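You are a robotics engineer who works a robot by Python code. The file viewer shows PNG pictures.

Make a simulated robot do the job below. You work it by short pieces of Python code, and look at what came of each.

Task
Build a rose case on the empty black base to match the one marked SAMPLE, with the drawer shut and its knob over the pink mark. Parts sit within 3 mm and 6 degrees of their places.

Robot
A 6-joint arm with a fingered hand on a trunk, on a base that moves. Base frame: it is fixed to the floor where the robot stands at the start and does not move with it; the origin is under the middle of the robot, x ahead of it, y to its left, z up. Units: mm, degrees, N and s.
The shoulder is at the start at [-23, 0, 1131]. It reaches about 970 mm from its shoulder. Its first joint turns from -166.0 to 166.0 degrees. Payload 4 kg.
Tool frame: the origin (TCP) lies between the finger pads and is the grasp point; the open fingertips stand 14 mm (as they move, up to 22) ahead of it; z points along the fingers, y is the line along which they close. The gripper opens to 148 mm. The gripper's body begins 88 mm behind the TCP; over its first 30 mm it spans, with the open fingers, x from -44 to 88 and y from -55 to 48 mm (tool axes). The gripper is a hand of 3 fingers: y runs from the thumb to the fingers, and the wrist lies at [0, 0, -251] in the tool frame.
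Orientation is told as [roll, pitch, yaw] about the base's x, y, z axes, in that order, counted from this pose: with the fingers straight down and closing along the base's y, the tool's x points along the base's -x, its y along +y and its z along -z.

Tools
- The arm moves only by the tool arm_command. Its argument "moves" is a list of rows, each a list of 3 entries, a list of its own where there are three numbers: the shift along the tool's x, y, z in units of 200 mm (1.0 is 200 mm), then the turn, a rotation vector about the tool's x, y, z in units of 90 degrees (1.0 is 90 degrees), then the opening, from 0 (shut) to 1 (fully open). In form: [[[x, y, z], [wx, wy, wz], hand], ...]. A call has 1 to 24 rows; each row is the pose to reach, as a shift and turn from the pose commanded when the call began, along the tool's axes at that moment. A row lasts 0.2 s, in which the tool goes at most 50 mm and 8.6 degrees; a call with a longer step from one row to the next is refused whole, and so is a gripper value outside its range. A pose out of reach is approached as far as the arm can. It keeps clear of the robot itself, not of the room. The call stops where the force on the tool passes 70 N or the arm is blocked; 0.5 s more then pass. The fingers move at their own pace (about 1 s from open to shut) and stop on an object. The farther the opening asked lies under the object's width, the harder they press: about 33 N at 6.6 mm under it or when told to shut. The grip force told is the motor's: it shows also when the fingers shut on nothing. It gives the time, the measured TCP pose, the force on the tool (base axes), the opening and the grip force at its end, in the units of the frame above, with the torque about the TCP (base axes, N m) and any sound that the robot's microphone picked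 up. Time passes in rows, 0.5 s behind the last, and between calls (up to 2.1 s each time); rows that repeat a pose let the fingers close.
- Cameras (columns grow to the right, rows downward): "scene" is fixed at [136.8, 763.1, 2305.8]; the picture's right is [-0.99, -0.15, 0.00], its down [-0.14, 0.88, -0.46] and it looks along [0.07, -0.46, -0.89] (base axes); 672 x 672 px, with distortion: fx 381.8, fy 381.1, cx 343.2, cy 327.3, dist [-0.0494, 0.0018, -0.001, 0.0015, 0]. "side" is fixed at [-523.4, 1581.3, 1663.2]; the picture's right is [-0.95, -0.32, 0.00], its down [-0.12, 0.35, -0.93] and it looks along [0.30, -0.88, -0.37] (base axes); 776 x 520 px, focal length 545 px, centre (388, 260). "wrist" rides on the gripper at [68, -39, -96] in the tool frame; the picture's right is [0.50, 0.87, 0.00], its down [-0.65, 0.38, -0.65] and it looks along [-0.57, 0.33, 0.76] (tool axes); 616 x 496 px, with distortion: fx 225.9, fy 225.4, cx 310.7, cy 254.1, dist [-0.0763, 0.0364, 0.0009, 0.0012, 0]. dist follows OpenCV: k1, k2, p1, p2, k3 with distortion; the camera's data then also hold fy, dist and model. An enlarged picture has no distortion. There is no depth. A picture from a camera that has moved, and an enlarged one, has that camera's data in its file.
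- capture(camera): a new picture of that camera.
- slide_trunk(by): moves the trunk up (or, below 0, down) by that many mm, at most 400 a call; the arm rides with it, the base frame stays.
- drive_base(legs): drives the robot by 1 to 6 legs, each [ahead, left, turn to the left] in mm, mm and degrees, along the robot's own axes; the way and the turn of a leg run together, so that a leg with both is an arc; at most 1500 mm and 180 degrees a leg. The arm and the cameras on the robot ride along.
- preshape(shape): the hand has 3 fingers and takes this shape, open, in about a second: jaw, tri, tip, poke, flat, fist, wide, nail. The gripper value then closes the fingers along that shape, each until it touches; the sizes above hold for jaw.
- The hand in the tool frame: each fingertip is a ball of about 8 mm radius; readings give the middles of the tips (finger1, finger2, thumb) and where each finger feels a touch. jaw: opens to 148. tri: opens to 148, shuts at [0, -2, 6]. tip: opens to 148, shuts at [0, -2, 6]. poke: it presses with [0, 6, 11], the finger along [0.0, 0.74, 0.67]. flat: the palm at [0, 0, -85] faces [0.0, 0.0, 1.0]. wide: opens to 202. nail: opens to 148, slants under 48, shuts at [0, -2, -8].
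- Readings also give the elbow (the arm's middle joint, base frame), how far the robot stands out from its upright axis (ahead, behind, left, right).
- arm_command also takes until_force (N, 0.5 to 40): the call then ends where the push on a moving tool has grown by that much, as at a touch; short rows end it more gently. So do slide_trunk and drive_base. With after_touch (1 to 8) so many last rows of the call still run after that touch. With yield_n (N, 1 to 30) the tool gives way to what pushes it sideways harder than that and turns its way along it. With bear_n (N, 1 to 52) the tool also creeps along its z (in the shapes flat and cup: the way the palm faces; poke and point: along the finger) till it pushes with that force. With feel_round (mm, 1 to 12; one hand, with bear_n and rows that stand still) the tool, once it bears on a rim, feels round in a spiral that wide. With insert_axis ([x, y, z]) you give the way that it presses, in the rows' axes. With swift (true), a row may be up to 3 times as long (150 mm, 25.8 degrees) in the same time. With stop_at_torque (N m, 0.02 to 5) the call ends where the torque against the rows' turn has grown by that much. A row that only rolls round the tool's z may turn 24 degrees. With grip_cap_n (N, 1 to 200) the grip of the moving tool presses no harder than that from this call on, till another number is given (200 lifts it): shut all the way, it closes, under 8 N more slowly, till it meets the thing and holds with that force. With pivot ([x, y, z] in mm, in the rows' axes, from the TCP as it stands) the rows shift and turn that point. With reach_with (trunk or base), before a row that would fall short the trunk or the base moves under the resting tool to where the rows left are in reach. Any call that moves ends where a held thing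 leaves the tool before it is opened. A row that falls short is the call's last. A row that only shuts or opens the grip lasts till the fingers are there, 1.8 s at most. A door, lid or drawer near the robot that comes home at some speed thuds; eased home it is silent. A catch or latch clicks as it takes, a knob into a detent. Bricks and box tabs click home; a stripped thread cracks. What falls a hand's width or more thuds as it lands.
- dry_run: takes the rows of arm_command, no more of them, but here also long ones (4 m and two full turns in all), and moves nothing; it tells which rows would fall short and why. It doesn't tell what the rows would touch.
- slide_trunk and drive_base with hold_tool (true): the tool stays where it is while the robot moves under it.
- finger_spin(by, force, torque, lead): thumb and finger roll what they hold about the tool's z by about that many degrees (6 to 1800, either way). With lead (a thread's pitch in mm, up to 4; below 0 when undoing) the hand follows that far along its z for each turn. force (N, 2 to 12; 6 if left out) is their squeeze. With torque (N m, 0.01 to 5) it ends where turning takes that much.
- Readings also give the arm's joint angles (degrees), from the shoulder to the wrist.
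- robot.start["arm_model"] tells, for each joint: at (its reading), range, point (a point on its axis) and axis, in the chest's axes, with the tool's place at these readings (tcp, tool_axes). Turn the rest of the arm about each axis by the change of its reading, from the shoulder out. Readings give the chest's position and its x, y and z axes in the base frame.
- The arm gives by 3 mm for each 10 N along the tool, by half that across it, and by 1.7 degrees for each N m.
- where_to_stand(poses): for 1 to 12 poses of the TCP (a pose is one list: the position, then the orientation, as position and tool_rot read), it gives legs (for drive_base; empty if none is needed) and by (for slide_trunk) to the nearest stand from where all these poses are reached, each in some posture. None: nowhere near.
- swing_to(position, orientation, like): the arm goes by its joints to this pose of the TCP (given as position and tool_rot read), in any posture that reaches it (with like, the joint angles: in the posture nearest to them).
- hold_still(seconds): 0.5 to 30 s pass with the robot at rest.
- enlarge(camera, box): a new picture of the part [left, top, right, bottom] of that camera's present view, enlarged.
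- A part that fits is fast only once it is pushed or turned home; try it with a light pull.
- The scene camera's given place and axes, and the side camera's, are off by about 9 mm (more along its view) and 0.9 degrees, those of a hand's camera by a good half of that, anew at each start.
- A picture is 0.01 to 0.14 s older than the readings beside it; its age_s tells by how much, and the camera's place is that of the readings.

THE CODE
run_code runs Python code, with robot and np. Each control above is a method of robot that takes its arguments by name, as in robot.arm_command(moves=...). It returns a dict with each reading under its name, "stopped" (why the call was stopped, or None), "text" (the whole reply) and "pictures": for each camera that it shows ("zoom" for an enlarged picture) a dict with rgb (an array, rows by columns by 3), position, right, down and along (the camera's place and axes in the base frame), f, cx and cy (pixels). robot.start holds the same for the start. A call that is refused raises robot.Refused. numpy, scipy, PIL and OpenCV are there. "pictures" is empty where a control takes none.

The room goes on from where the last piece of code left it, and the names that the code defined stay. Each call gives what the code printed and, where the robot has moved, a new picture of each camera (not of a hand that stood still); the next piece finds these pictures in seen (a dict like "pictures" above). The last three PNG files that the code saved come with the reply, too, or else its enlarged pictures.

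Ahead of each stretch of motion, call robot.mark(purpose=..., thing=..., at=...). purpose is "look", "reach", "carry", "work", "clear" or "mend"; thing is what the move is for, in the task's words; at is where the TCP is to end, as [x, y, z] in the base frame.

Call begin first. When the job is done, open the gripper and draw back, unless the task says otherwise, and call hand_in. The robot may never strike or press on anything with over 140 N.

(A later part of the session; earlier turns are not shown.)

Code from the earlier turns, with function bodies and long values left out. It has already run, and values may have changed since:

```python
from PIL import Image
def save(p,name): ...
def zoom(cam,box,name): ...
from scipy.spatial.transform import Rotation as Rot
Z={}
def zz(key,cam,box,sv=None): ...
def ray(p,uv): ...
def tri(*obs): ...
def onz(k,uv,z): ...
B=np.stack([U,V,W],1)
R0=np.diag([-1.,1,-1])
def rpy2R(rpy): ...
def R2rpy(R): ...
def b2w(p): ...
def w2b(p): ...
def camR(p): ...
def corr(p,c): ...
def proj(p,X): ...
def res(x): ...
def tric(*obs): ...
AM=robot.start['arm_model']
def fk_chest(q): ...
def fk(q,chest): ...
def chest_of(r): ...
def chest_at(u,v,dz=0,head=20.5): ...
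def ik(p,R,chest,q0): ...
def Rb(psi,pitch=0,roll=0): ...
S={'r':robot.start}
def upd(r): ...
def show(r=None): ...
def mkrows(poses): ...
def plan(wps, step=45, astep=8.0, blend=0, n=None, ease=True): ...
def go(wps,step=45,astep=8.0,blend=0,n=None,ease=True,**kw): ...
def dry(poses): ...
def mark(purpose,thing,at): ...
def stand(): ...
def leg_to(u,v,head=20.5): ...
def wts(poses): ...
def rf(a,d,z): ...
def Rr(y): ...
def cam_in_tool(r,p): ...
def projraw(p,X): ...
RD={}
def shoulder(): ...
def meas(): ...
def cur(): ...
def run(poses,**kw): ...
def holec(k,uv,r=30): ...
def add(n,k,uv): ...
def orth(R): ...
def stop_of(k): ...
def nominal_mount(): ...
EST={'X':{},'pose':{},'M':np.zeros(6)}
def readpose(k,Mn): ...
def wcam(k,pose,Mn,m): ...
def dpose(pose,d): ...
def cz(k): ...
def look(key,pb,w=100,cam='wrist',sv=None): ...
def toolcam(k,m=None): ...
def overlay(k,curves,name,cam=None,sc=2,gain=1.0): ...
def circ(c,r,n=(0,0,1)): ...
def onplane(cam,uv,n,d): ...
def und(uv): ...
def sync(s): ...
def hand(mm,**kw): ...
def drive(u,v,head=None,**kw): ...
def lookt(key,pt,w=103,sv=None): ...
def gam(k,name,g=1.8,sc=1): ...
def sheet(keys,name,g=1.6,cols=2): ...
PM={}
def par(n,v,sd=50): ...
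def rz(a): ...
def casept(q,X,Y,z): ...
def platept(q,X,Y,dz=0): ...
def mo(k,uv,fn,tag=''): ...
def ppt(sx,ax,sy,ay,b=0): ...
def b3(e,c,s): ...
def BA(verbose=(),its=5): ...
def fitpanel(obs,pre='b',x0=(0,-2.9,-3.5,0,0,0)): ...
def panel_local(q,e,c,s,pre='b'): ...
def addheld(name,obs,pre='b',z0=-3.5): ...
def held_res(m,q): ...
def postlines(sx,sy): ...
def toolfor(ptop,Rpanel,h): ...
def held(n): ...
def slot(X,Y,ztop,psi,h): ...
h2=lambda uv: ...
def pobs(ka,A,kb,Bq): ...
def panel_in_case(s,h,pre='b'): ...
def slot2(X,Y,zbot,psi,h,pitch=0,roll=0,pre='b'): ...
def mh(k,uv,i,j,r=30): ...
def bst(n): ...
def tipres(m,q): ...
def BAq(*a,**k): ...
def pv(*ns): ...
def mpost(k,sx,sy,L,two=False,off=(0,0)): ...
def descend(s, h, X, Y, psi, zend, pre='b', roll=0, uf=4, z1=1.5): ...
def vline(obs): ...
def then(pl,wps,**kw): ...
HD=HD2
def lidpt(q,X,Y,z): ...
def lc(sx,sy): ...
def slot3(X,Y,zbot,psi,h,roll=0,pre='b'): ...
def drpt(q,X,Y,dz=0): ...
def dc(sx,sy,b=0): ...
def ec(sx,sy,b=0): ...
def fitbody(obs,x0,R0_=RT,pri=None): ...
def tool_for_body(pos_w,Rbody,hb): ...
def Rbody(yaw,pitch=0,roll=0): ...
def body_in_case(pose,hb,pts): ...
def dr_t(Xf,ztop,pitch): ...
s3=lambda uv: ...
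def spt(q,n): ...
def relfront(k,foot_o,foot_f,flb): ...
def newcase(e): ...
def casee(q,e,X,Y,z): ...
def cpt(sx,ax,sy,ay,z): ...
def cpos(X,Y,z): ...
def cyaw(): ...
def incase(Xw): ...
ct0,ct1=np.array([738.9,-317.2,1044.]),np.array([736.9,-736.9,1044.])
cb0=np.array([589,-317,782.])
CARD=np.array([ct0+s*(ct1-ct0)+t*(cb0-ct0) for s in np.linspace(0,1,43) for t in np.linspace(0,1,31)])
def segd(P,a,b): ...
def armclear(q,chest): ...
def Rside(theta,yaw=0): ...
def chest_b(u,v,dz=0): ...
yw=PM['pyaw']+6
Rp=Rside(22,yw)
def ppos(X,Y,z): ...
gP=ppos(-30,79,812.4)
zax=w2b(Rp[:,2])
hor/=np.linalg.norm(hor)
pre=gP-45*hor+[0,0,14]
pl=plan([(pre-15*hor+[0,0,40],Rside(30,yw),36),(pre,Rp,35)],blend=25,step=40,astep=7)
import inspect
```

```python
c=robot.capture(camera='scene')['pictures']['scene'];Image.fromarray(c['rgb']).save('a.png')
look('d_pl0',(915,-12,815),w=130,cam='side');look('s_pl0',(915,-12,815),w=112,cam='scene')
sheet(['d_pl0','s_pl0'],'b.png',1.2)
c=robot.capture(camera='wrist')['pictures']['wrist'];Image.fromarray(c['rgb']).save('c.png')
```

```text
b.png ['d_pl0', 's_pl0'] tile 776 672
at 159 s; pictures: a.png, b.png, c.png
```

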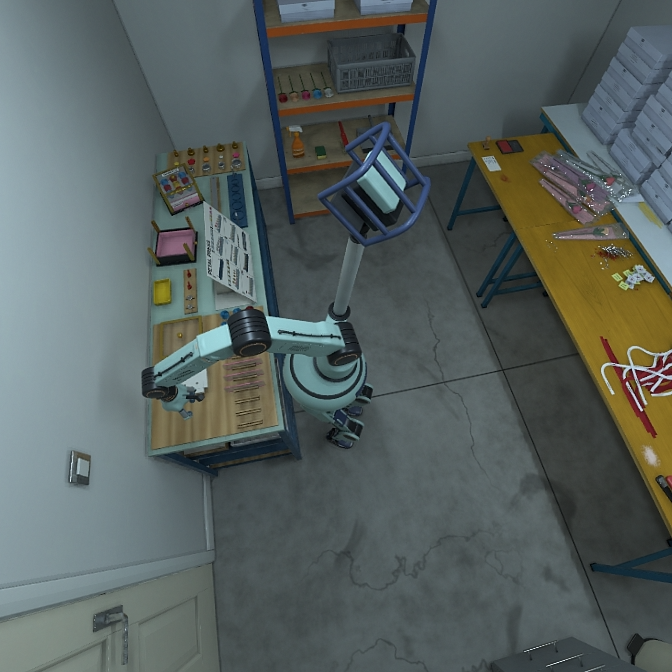

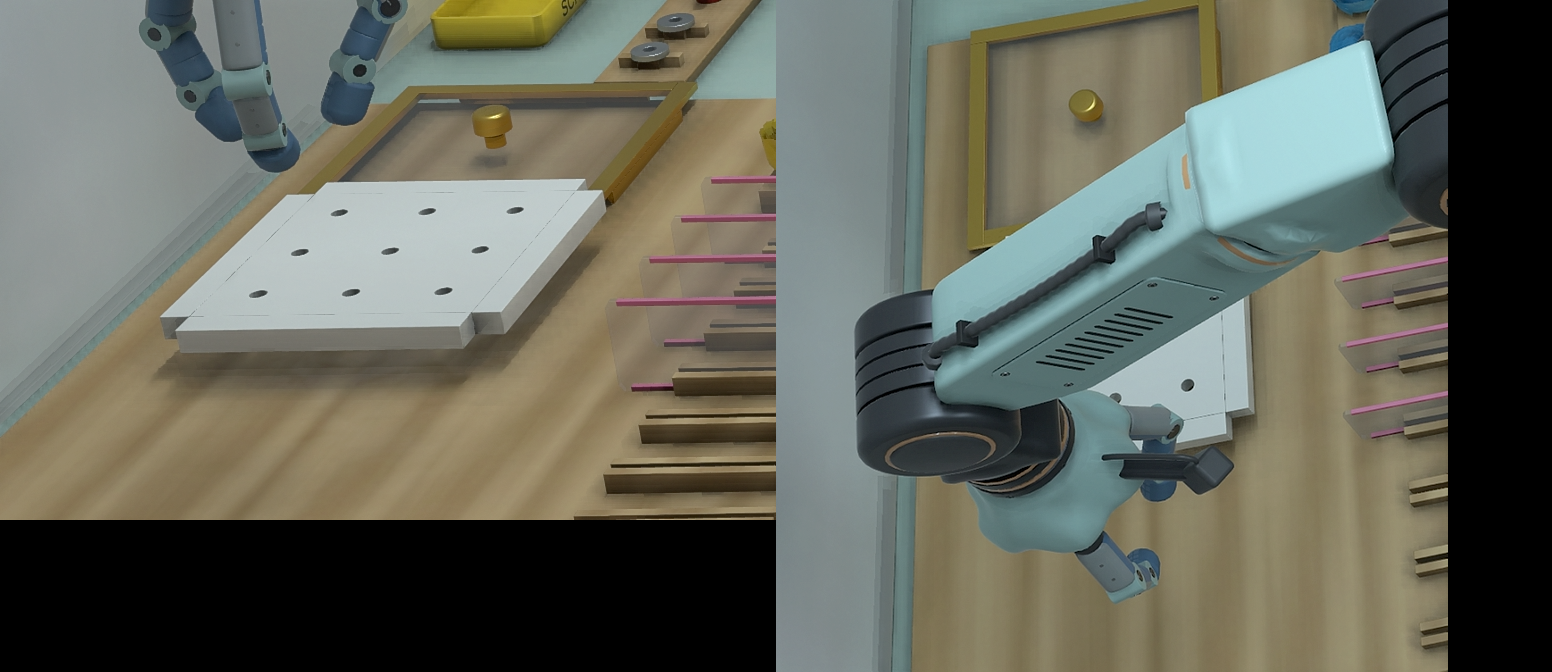

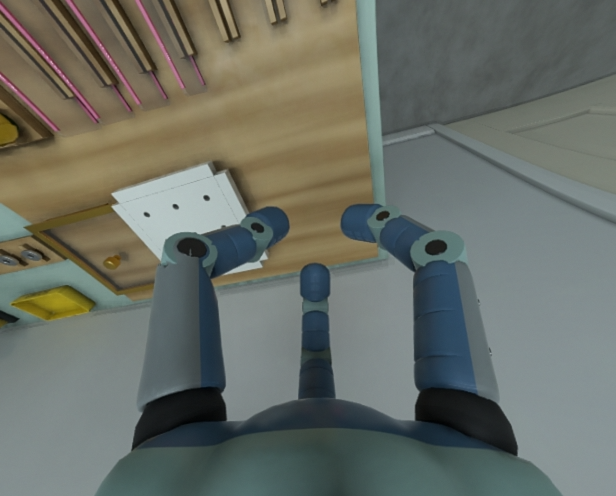

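```python
mark('reach','white plate',gP)
r=run(pl)
c=robot.capture(camera='wrist')['pictures']['wrist'];Z['w29_f']=c;RD['w29_f']=S['r']
look('d_pl1',(890,90,815),w=130,cam='side');gam('d_pl1','a.png',1.3,2)
print(r['text'])
```

```text
t 162.1 stop None | bench [880.5 113.7 824.9] rpy [-67.9, 0.2, 5.7] | F [ 0.2 -0.6 -0.2] T [0.02, 0.05, -0.03] | grip 36.4 0.1 | q [127.9, 82.3, 0.0, 65.5, -59.5, 78.0, -37.7]
    {"joints allow a turn about the tool's z of": [210.0, -130.0], 'stops so far': 1}
   meas-cmd [-1.1  1.9 -1.5] [0.08, 0.21, -0.1]
t: 162.1
position: [784.9, 414.9, 824.9]
tool_rot: [-67.9, 0.2, 26.2]
wrist_force: [0.4, -0.5, -0.2]
torque: [0.0, 0.05, -0.03]
grip_width: 36.4
finger_force: 0.1
shape: jaw
fingertips: [[21.7, 12.3, 6.1], [-22.9, 12.2, 6.2], [-0.1, -26.9, 5.1]]
joint angles: [127.9, 82.3, 0.0, 65.5, -59.5, 78.0, -37.7]
elbow: [491.7, 479.3, 1174.9]
joints allow a turn about the tool's z of: [210.0, -130.0]
trunk travel left (down, up): [-280.0, 37.0]
robot x, y, heading: [202.7, 219.9, 171.5]
stands out: [260.0, 584.0, 340.0, 531.0]
chest position: [252.2, 214.9, 1135.0]
chest axes: [[-0.9809, 0.1482, -0.1263], [-0.1494, -0.9888, 0.0], [-0.1249, 0.0188, 0.992]]
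stops so far: 1
at 162 s; pictures: scene, wrist, side, a.png
```

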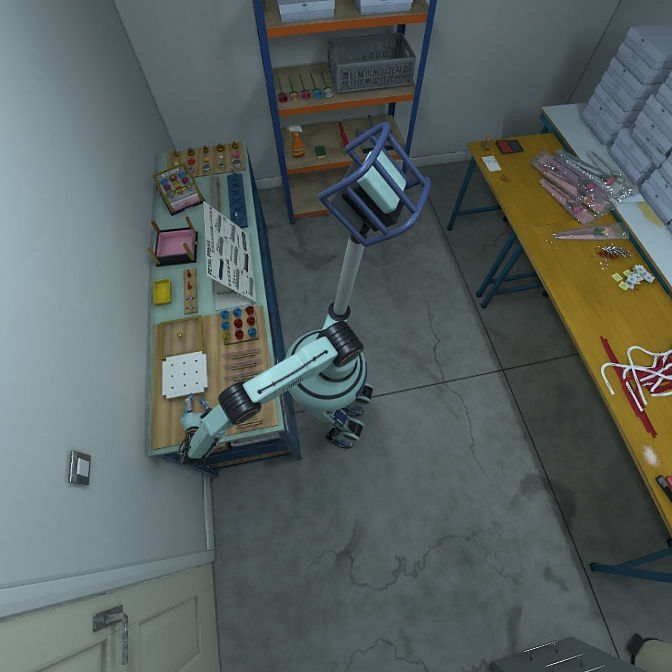

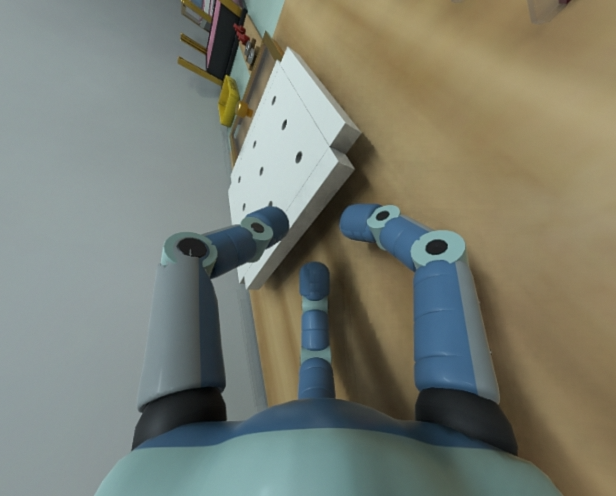

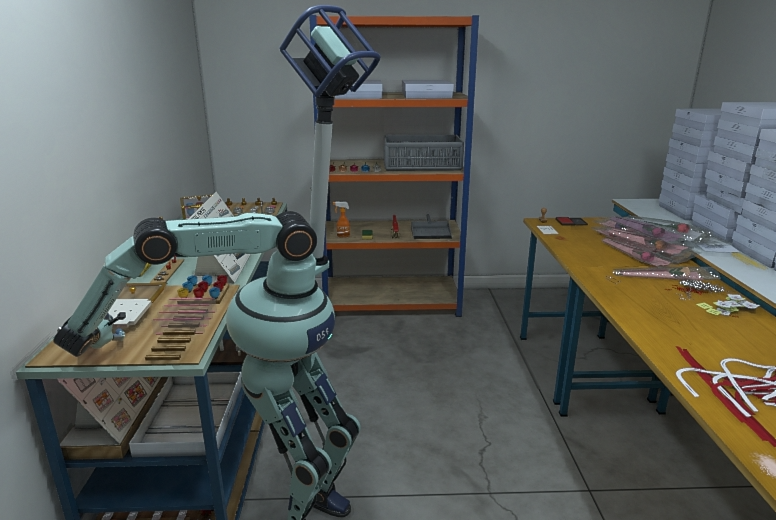

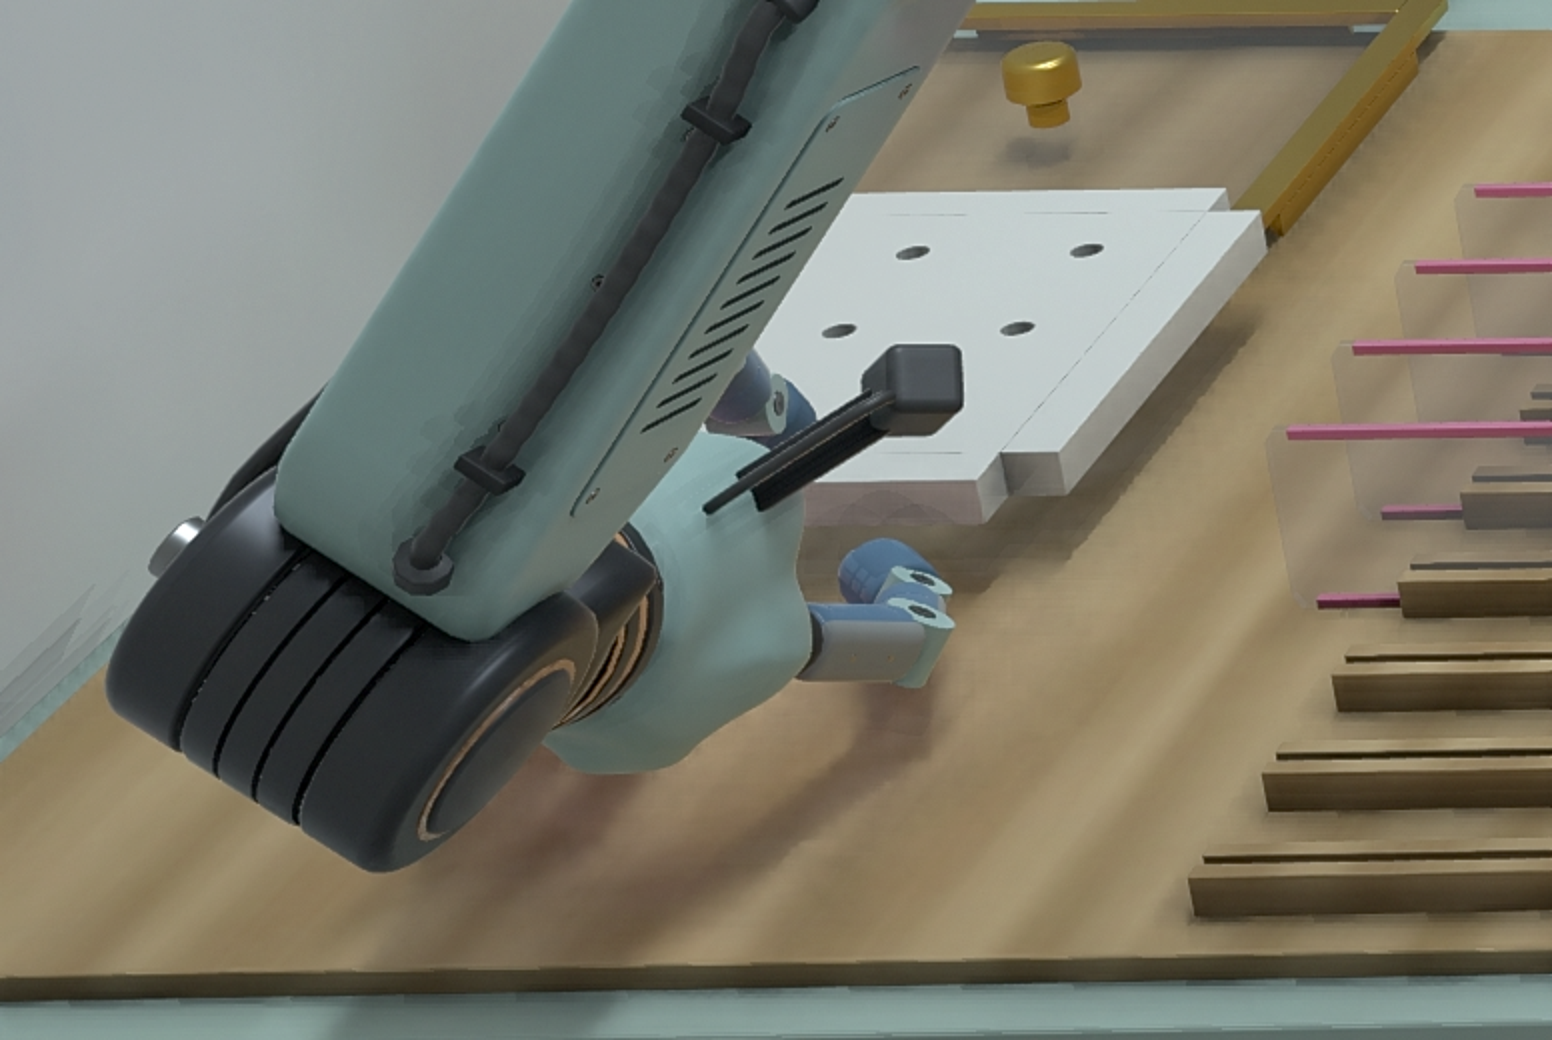

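```python
for k,box in [('w29_a',[280,105,383,188]),('w29_b',[215,115,318,198]),('w29_c',[205,225,308,308]),('w29_d',[240,30,343,113])]:
    RD[k]=S['r'];zz(k,'wrist',box)
def platecurves(q=PM):
    c,o=q['phc'],q['pho'];P=[(c,c),(c,o),(-c,o),(-c,c),(-o,c),(-o,-c),(-c,-c),(-c,-o),(c,-o),(c,-c),(o,-c),(o,c),(c,c)]
    C=[np.array([platept(q,x,y,dz) for x,y in P]) for dz in(0,-q['pt'])]
    C+=[platept(q,i*q['pp'],j*q['pp']) for i in(-1,0,1) for j in(-1,0,1)]
    return C
overlay('w29_a',platecurves(),'a.png');overlay('w29_c',platecurves(),'b.png');overlay('w29_d',platecurves(),'c.png')
```

```text
at 162 s; pictures: a.png, b.png, c.png
```

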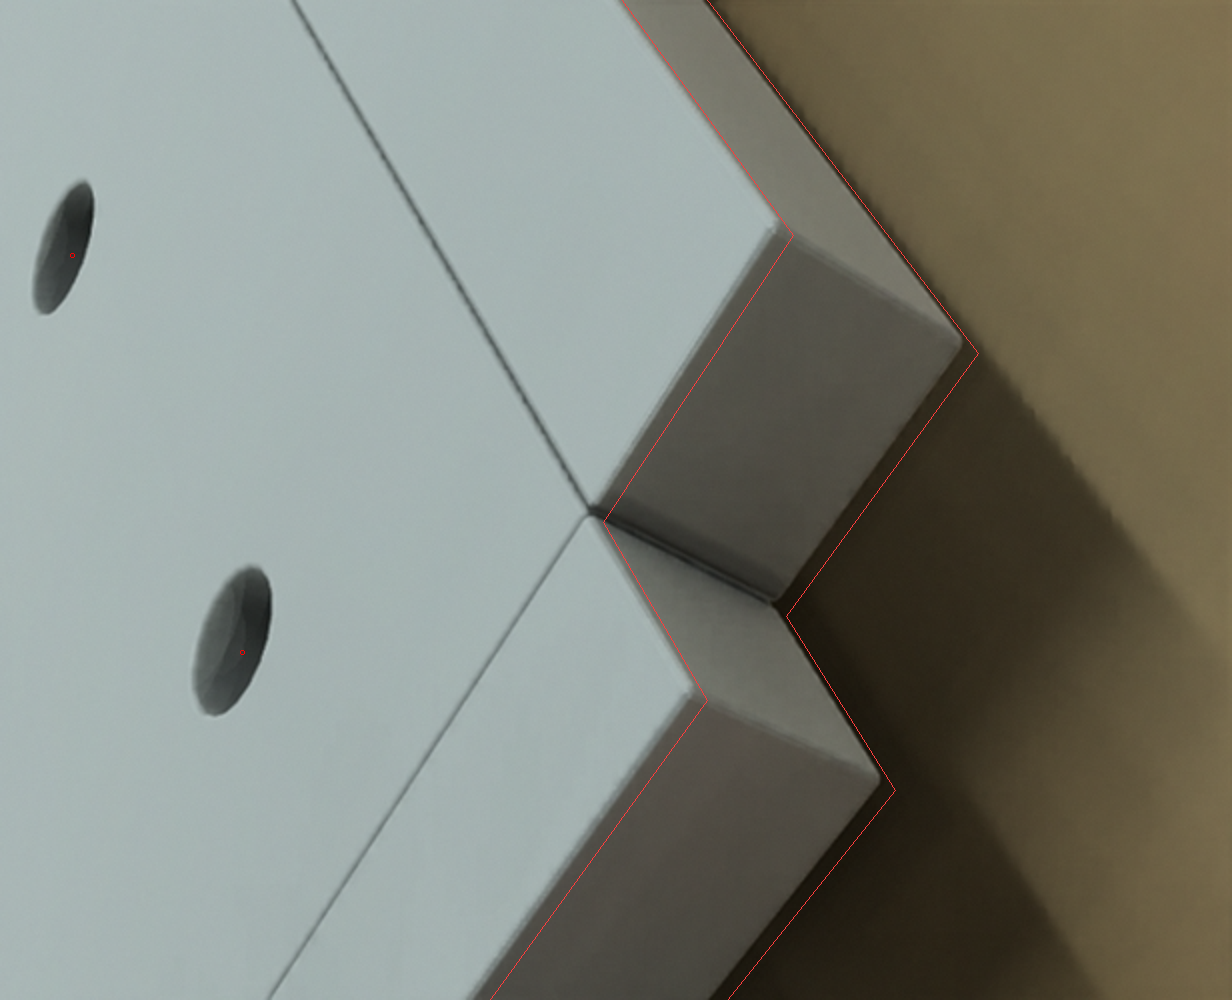

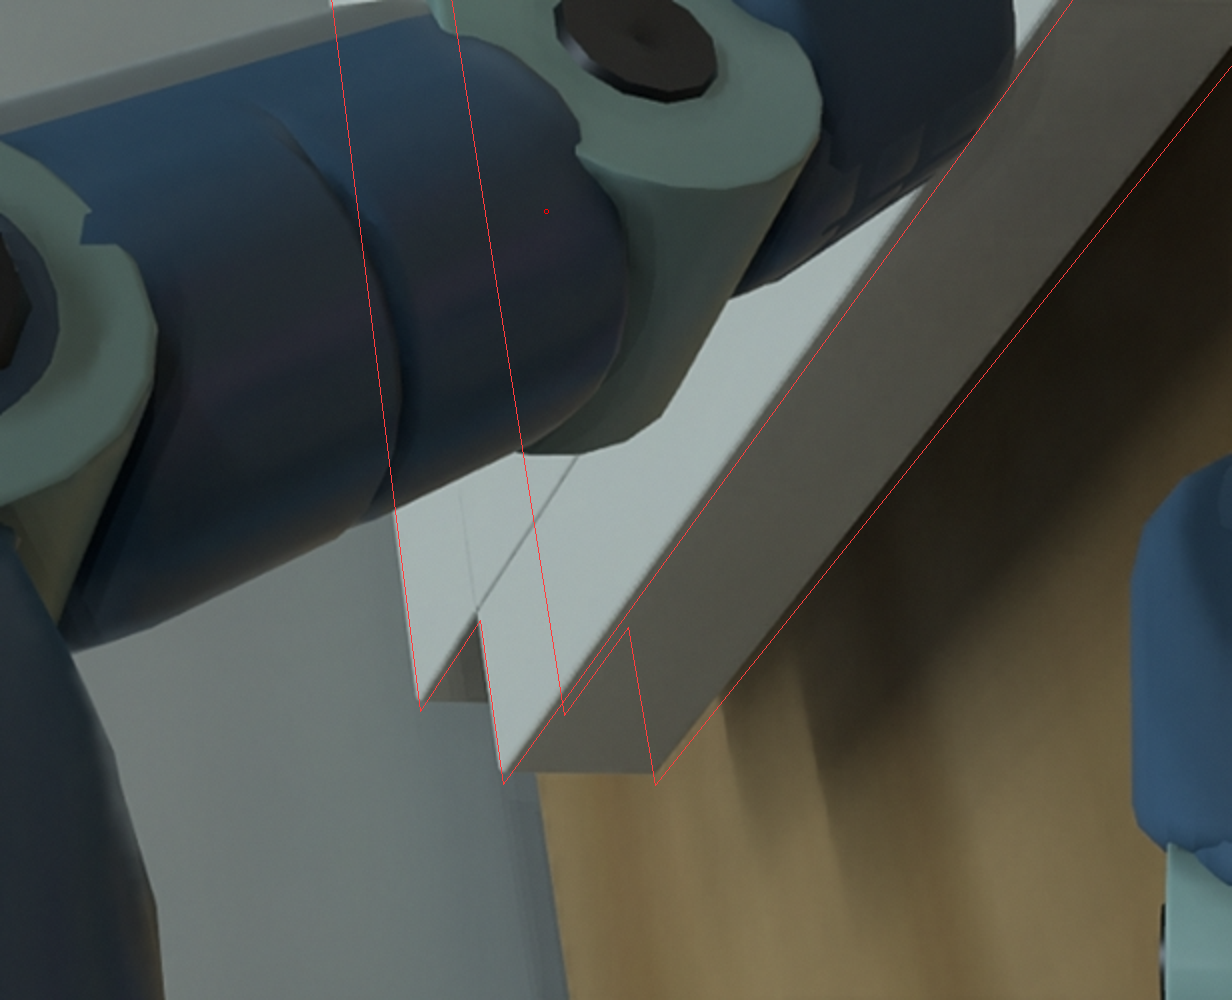

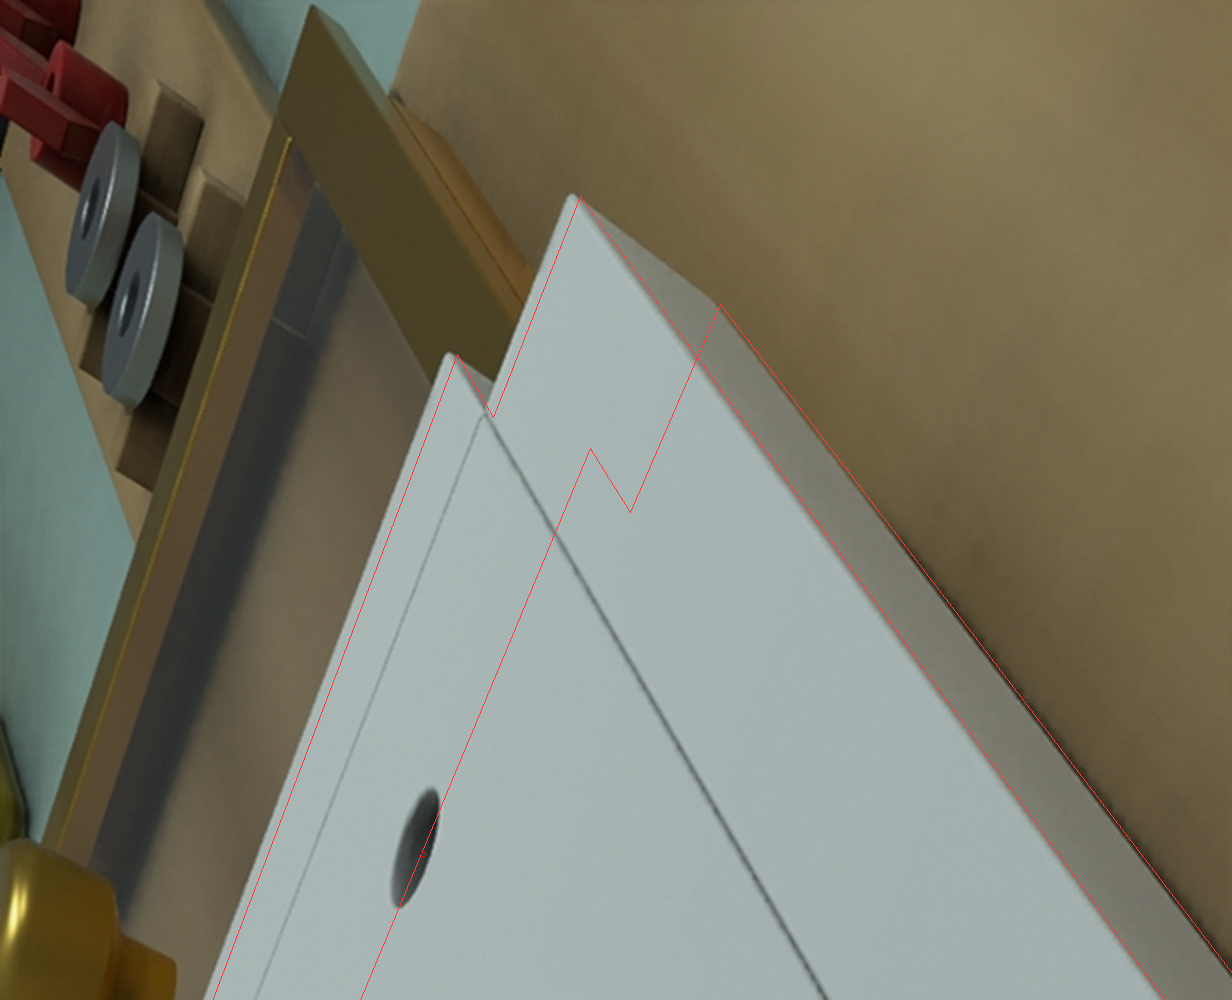

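```python
for uv,f_ in [((779,222),ppt(-1,'pho',1,'phc')),((965,341),ppt(-1,'pho',1,'phc',1)),((591,510),ppt(-1,'phc',1,'phc')),((777,603),ppt(-1,'phc',1,'phc',1)),((694,691),ppt(-1,'phc',1,'pho')),((882,778),ppt(-1,'phc',1,'pho',1))]: mo('w29_a',h2(uv),f_,'PL')
mo('w29_a',h2((232,640)),lambda q:platept(q,-q['pp'],q['pp']),'H');mo('w29_a',h2((63,247)),lambda q:platept(q,-q['pp'],0),'H')
for uv,f_ in [((502,774),ppt(1,'phc',1,'pho')),((654,773),ppt(1,'phc',1,'pho',1)),((419,702),ppt(1,'pho',1,'phc')),((478,610),ppt(1,'phc',1,'phc'))]: mo('w29_c',h2(uv),f_,'PL')
for uv,f_ in [((571,191),ppt(-1,'pho',-1,'phc')),((448,350),ppt(-1,'phc',-1,'pho')),((485,413),ppt(-1,'phc',-1,'phc'))]: mo('w29_d',h2(uv),f_,'PL')
mo('w29_d',h2((415,848)),lambda q:platept(q,-q['pp'],-q['pp']),'H')
import time;t0=time.time();BAq(('w29',),4);print(time.time()-t0);pv('p','z','c2')
print(w2b(EST['pose']['w29'][0]),R2rpy(B.T@EST['pose']['w29'][1]))
zz('w29_e','wrist',[290,150,444,274]);RD['w29_e']=S['r'];gam('w29_e','a.png',2.2,2)
```

```text
cost 201.4 n 383 M [3.69, -4.68, -4.53, 0.34, -0.25, 0.41] sd [0.22, 0.17, 0.55, 0.03, 0.03, 0.03]
w28 [ 850.2 -668.3 1000.5] [-0.14, -0.14, -45.2] d [-0.01, -0.02, 0.01, -0.05, -0.03, -0.0]
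w29 [880.2 113.2 825.6] [-67.88, 0.11, 5.66] d [-0.07, 0.31, 0.25, 0.08, -0.04, -0.03]
   d_hand2 tip1 [500. 466.] [-0.4  4.4]
   s_hand tip2 [132. 560.] [ 5.2 -0.4]
   w7_brf BRf [302. 190.] [-4.1  0.5]
   s_draw D [114. 622.] [6.  0.8]
22.22258472442627
zt 906.20, zb 792.08, pu 915.83, pv -12.09, pyaw -0.20, pz 822.96, pt 13.46, phc 75.16, pho 90.91, pp 50.01, zc 903.37, c2u 951.05, c2v -718.71, c2yaw -4.03
[880.2 113.2 825.6] [-67.9   0.1   5.7]
at 162 s; pictures: a.png
```

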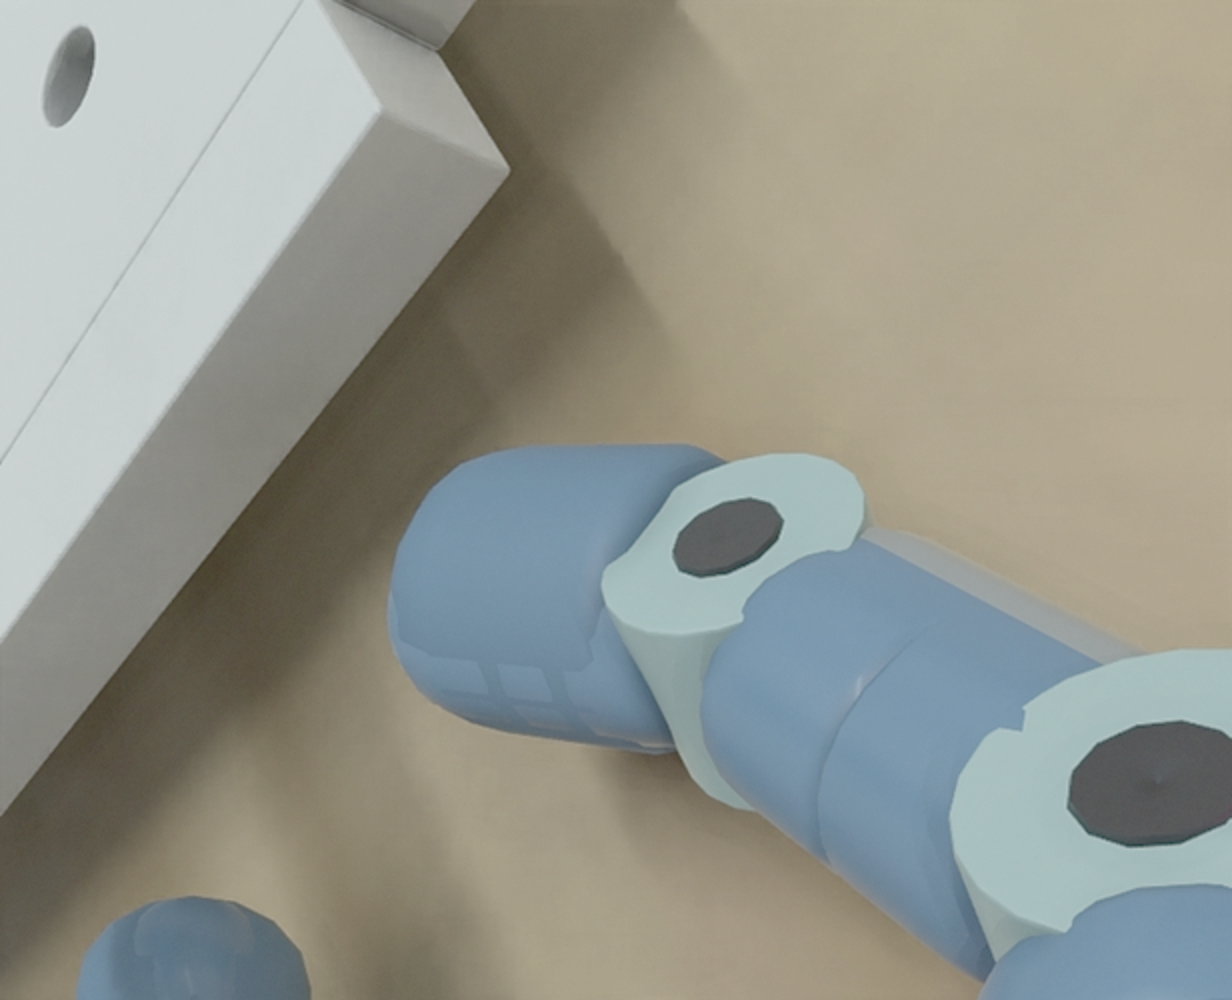

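```python
gP=np.array([886.1,67.0,813.2])
p1=gP-hor*28
r=go([(p1+[0,0,1.5]-hor*4,Rp,35),(p1,Rp,35)],step=12,blend=3,until_force=6)
def plate_in_tool(obs,x0=None):
    pass
RD['w30_a']=S['r'];look('w30_a',(841,72,816),w=130);RD['w30_e']=S['r'];look('w30_e',(870,80,805),w=154)
overlay('w30_a',platecurves(),'a.png');gam('w30_e','b.png',2.2,2)
```

```text
t 163.5 stop None | bench [882.5  95.1 812.1] rpy [-67.8, 0.2, 5.6] | F [ 0.6 -0.4 -0.3] T [0.02, 0.03, -0.04] | grip 36.4 0.1 | q [129.4, 83.7, 0.0, 65.3, -60.9, 76.6, -36.9]
    {"joints allow a turn about the tool's z of": [200.0, -130.0], 'stops so far': 1}
   meas-cmd [-0.8  0.2 -1.1] [0.18, 0.22, -0.2]
at 164 s; pictures: scene, wrist, side, a.png, b.png
```

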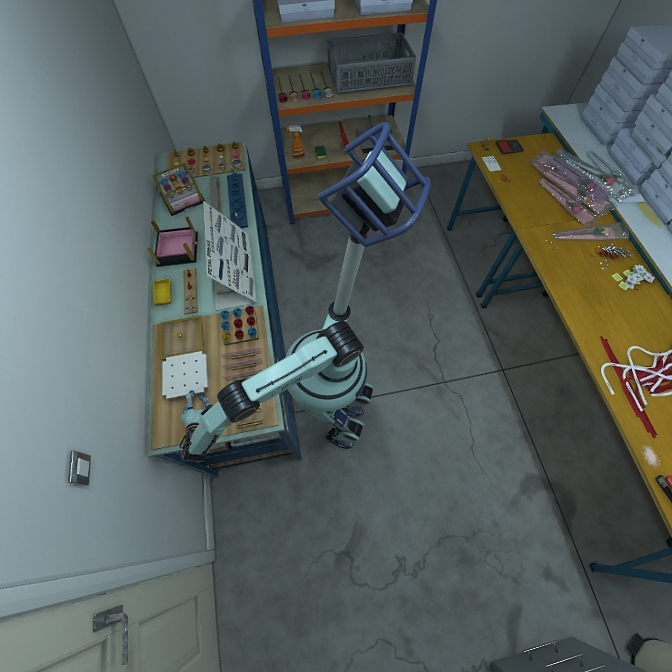

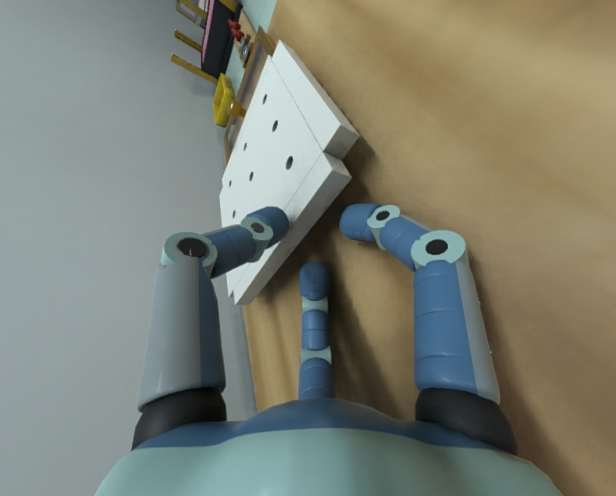

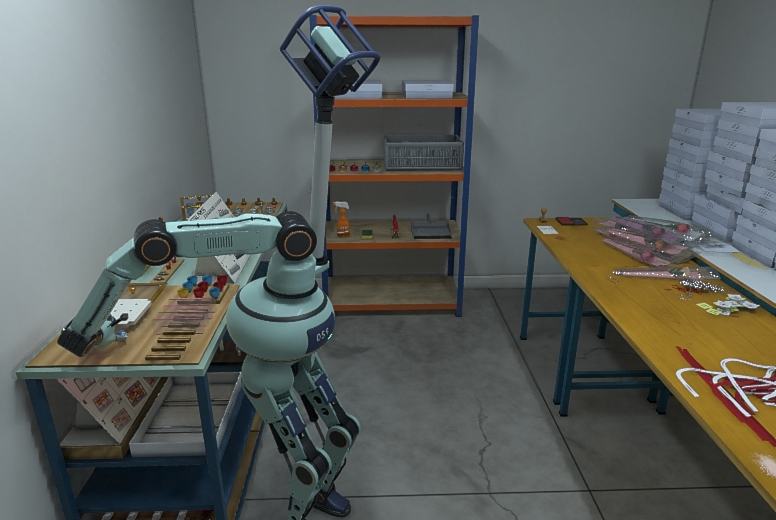

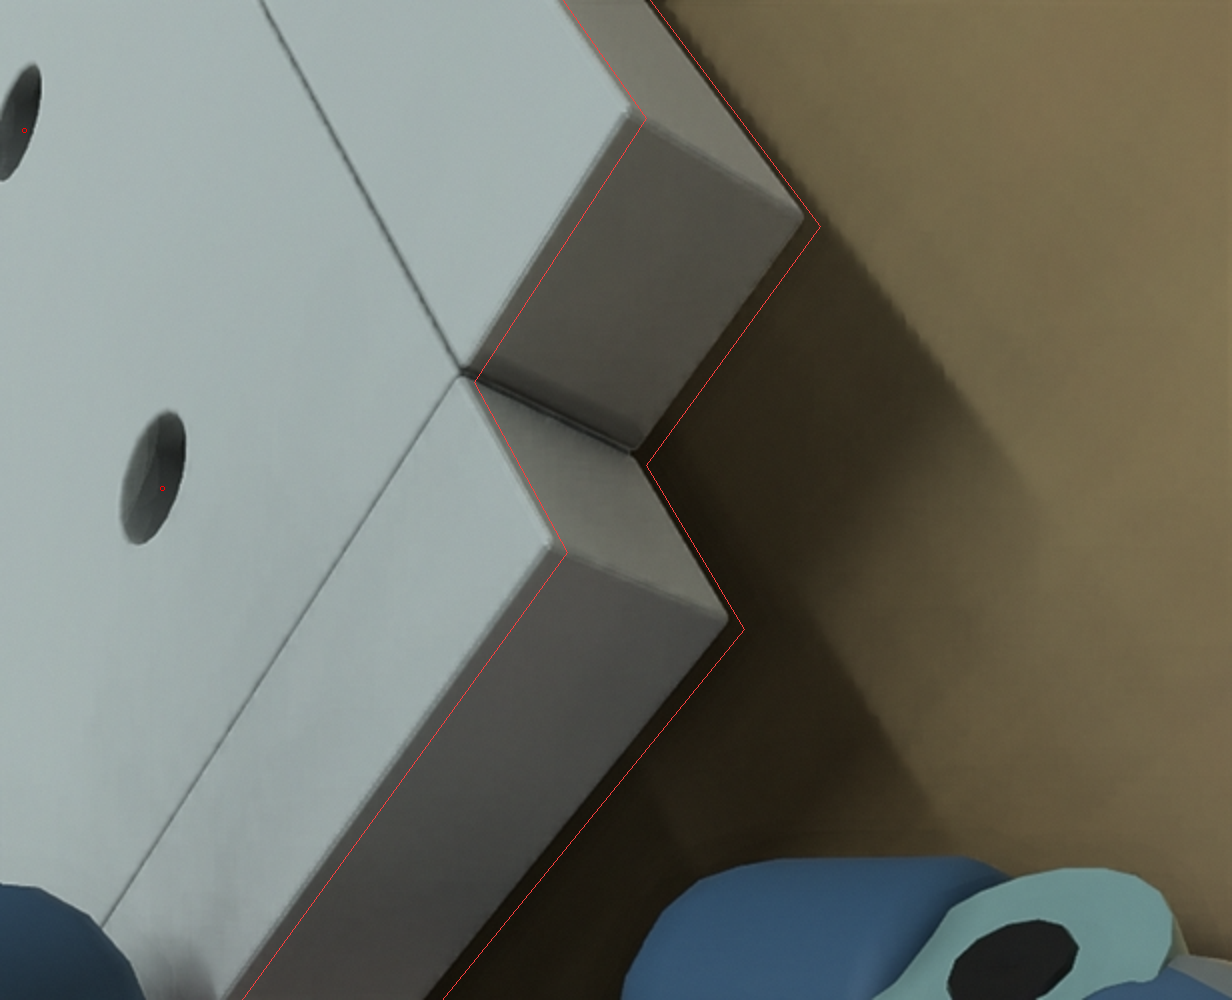

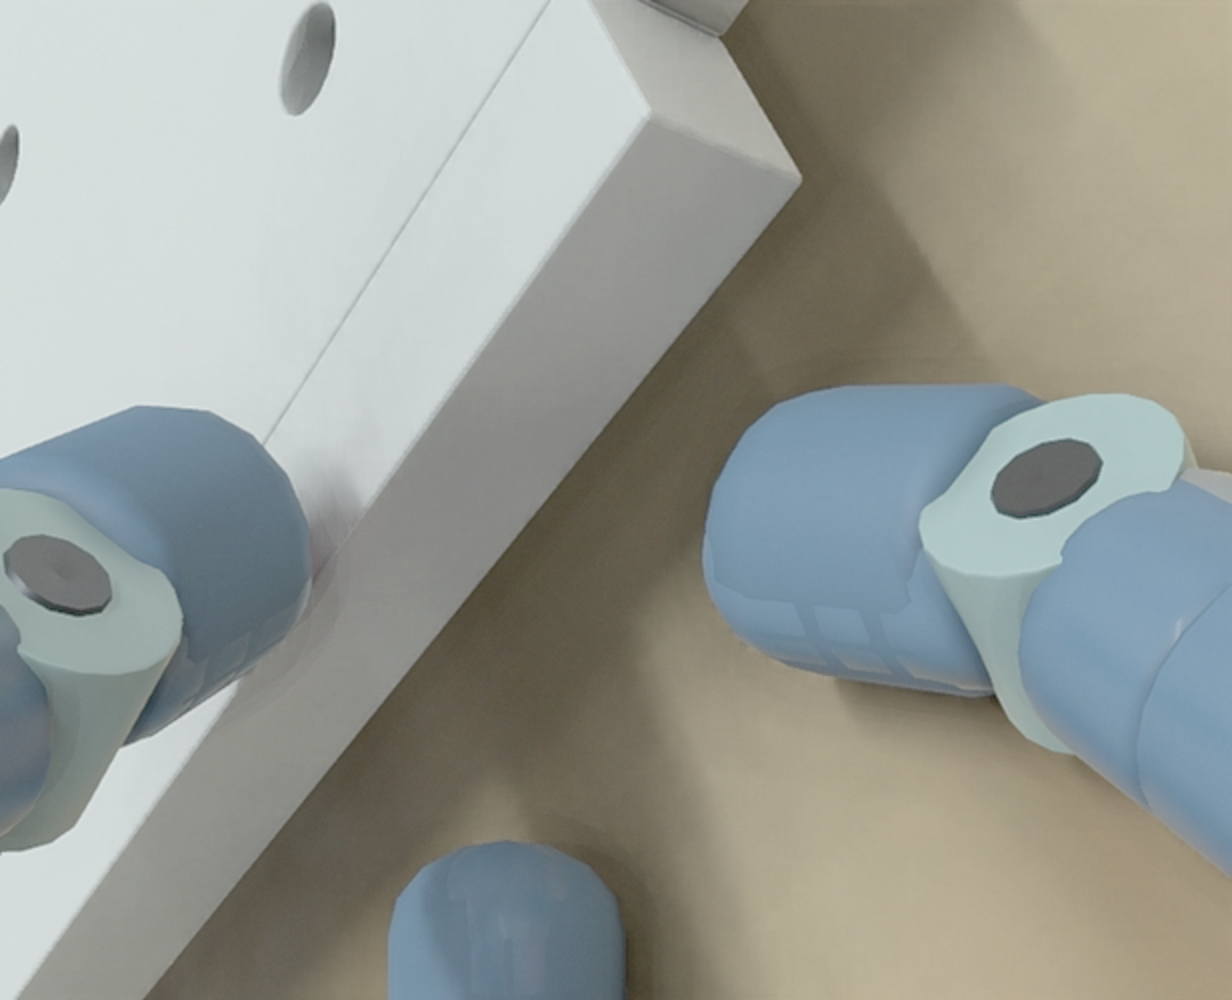

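```python
r=go([(gP+[0,0,0.4],Rp,35)],step=12,until_force=4)
if not r['stopped']:
    r=hand(0);print(r['fingertips'])
RD['w31_a']=S['r'];look('w31_a',(841,72,816),w=154);RD['w31_e']=S['r'];lookt('w31_e',(0,-5,0),w=154)
overlay('w31_a',platecurves(),'a.png');gam('w31_e','b.png',2.2,2)
```

```text
t 165.1 stop None | bench [884.5  67.5 813.6] rpy [-67.7, 0.1, 5.6] | F [-0.5 -0.6  0.1] T [-0.01, 0.01, 0.0] | grip 36.9 0.1 | q [132.1, 83.2, 0.0, 67.0, -63.4, 74.8, -36.4]
    {"joints allow a turn about the tool's z of": [200.0, -130.0], 'stops so far': 1}
   meas-cmd [-1.6  0.5  0. ] [0.29, 0.13, -0.2]
t 166.4 stop None | bench [884.5  67.7 813.5] rpy [-67.8, 0.2, 5.6] | F [0.1 0.8 0.3] T [-0.01, 0.04, 0.0] | grip 19.8 0.1 | q [132.1, 83.3, 0.0, 67.0, -63.4, 74.8, -36.4]
    {'mean force': [0.02, 0.15, 0.1], 'touch': [[10.7, 0.2, 3.8], [-11.7, -0.5, 3.7], [-0.5, -16.2, 8.2]], "joints allow a turn about the tool's z of": [200.0, -130.0], 'stops so far': 1}
   meas-cmd [-1.6  0.7 -0.1] [0.18, 0.22, -0.2]
[[10.9, 7.1, 6.5], [-10.5, 7.1, 6.8], [0.5, -24.6, 6.2]]
at 166 s; pictures: scene, wrist, side, a.png, b.png
```

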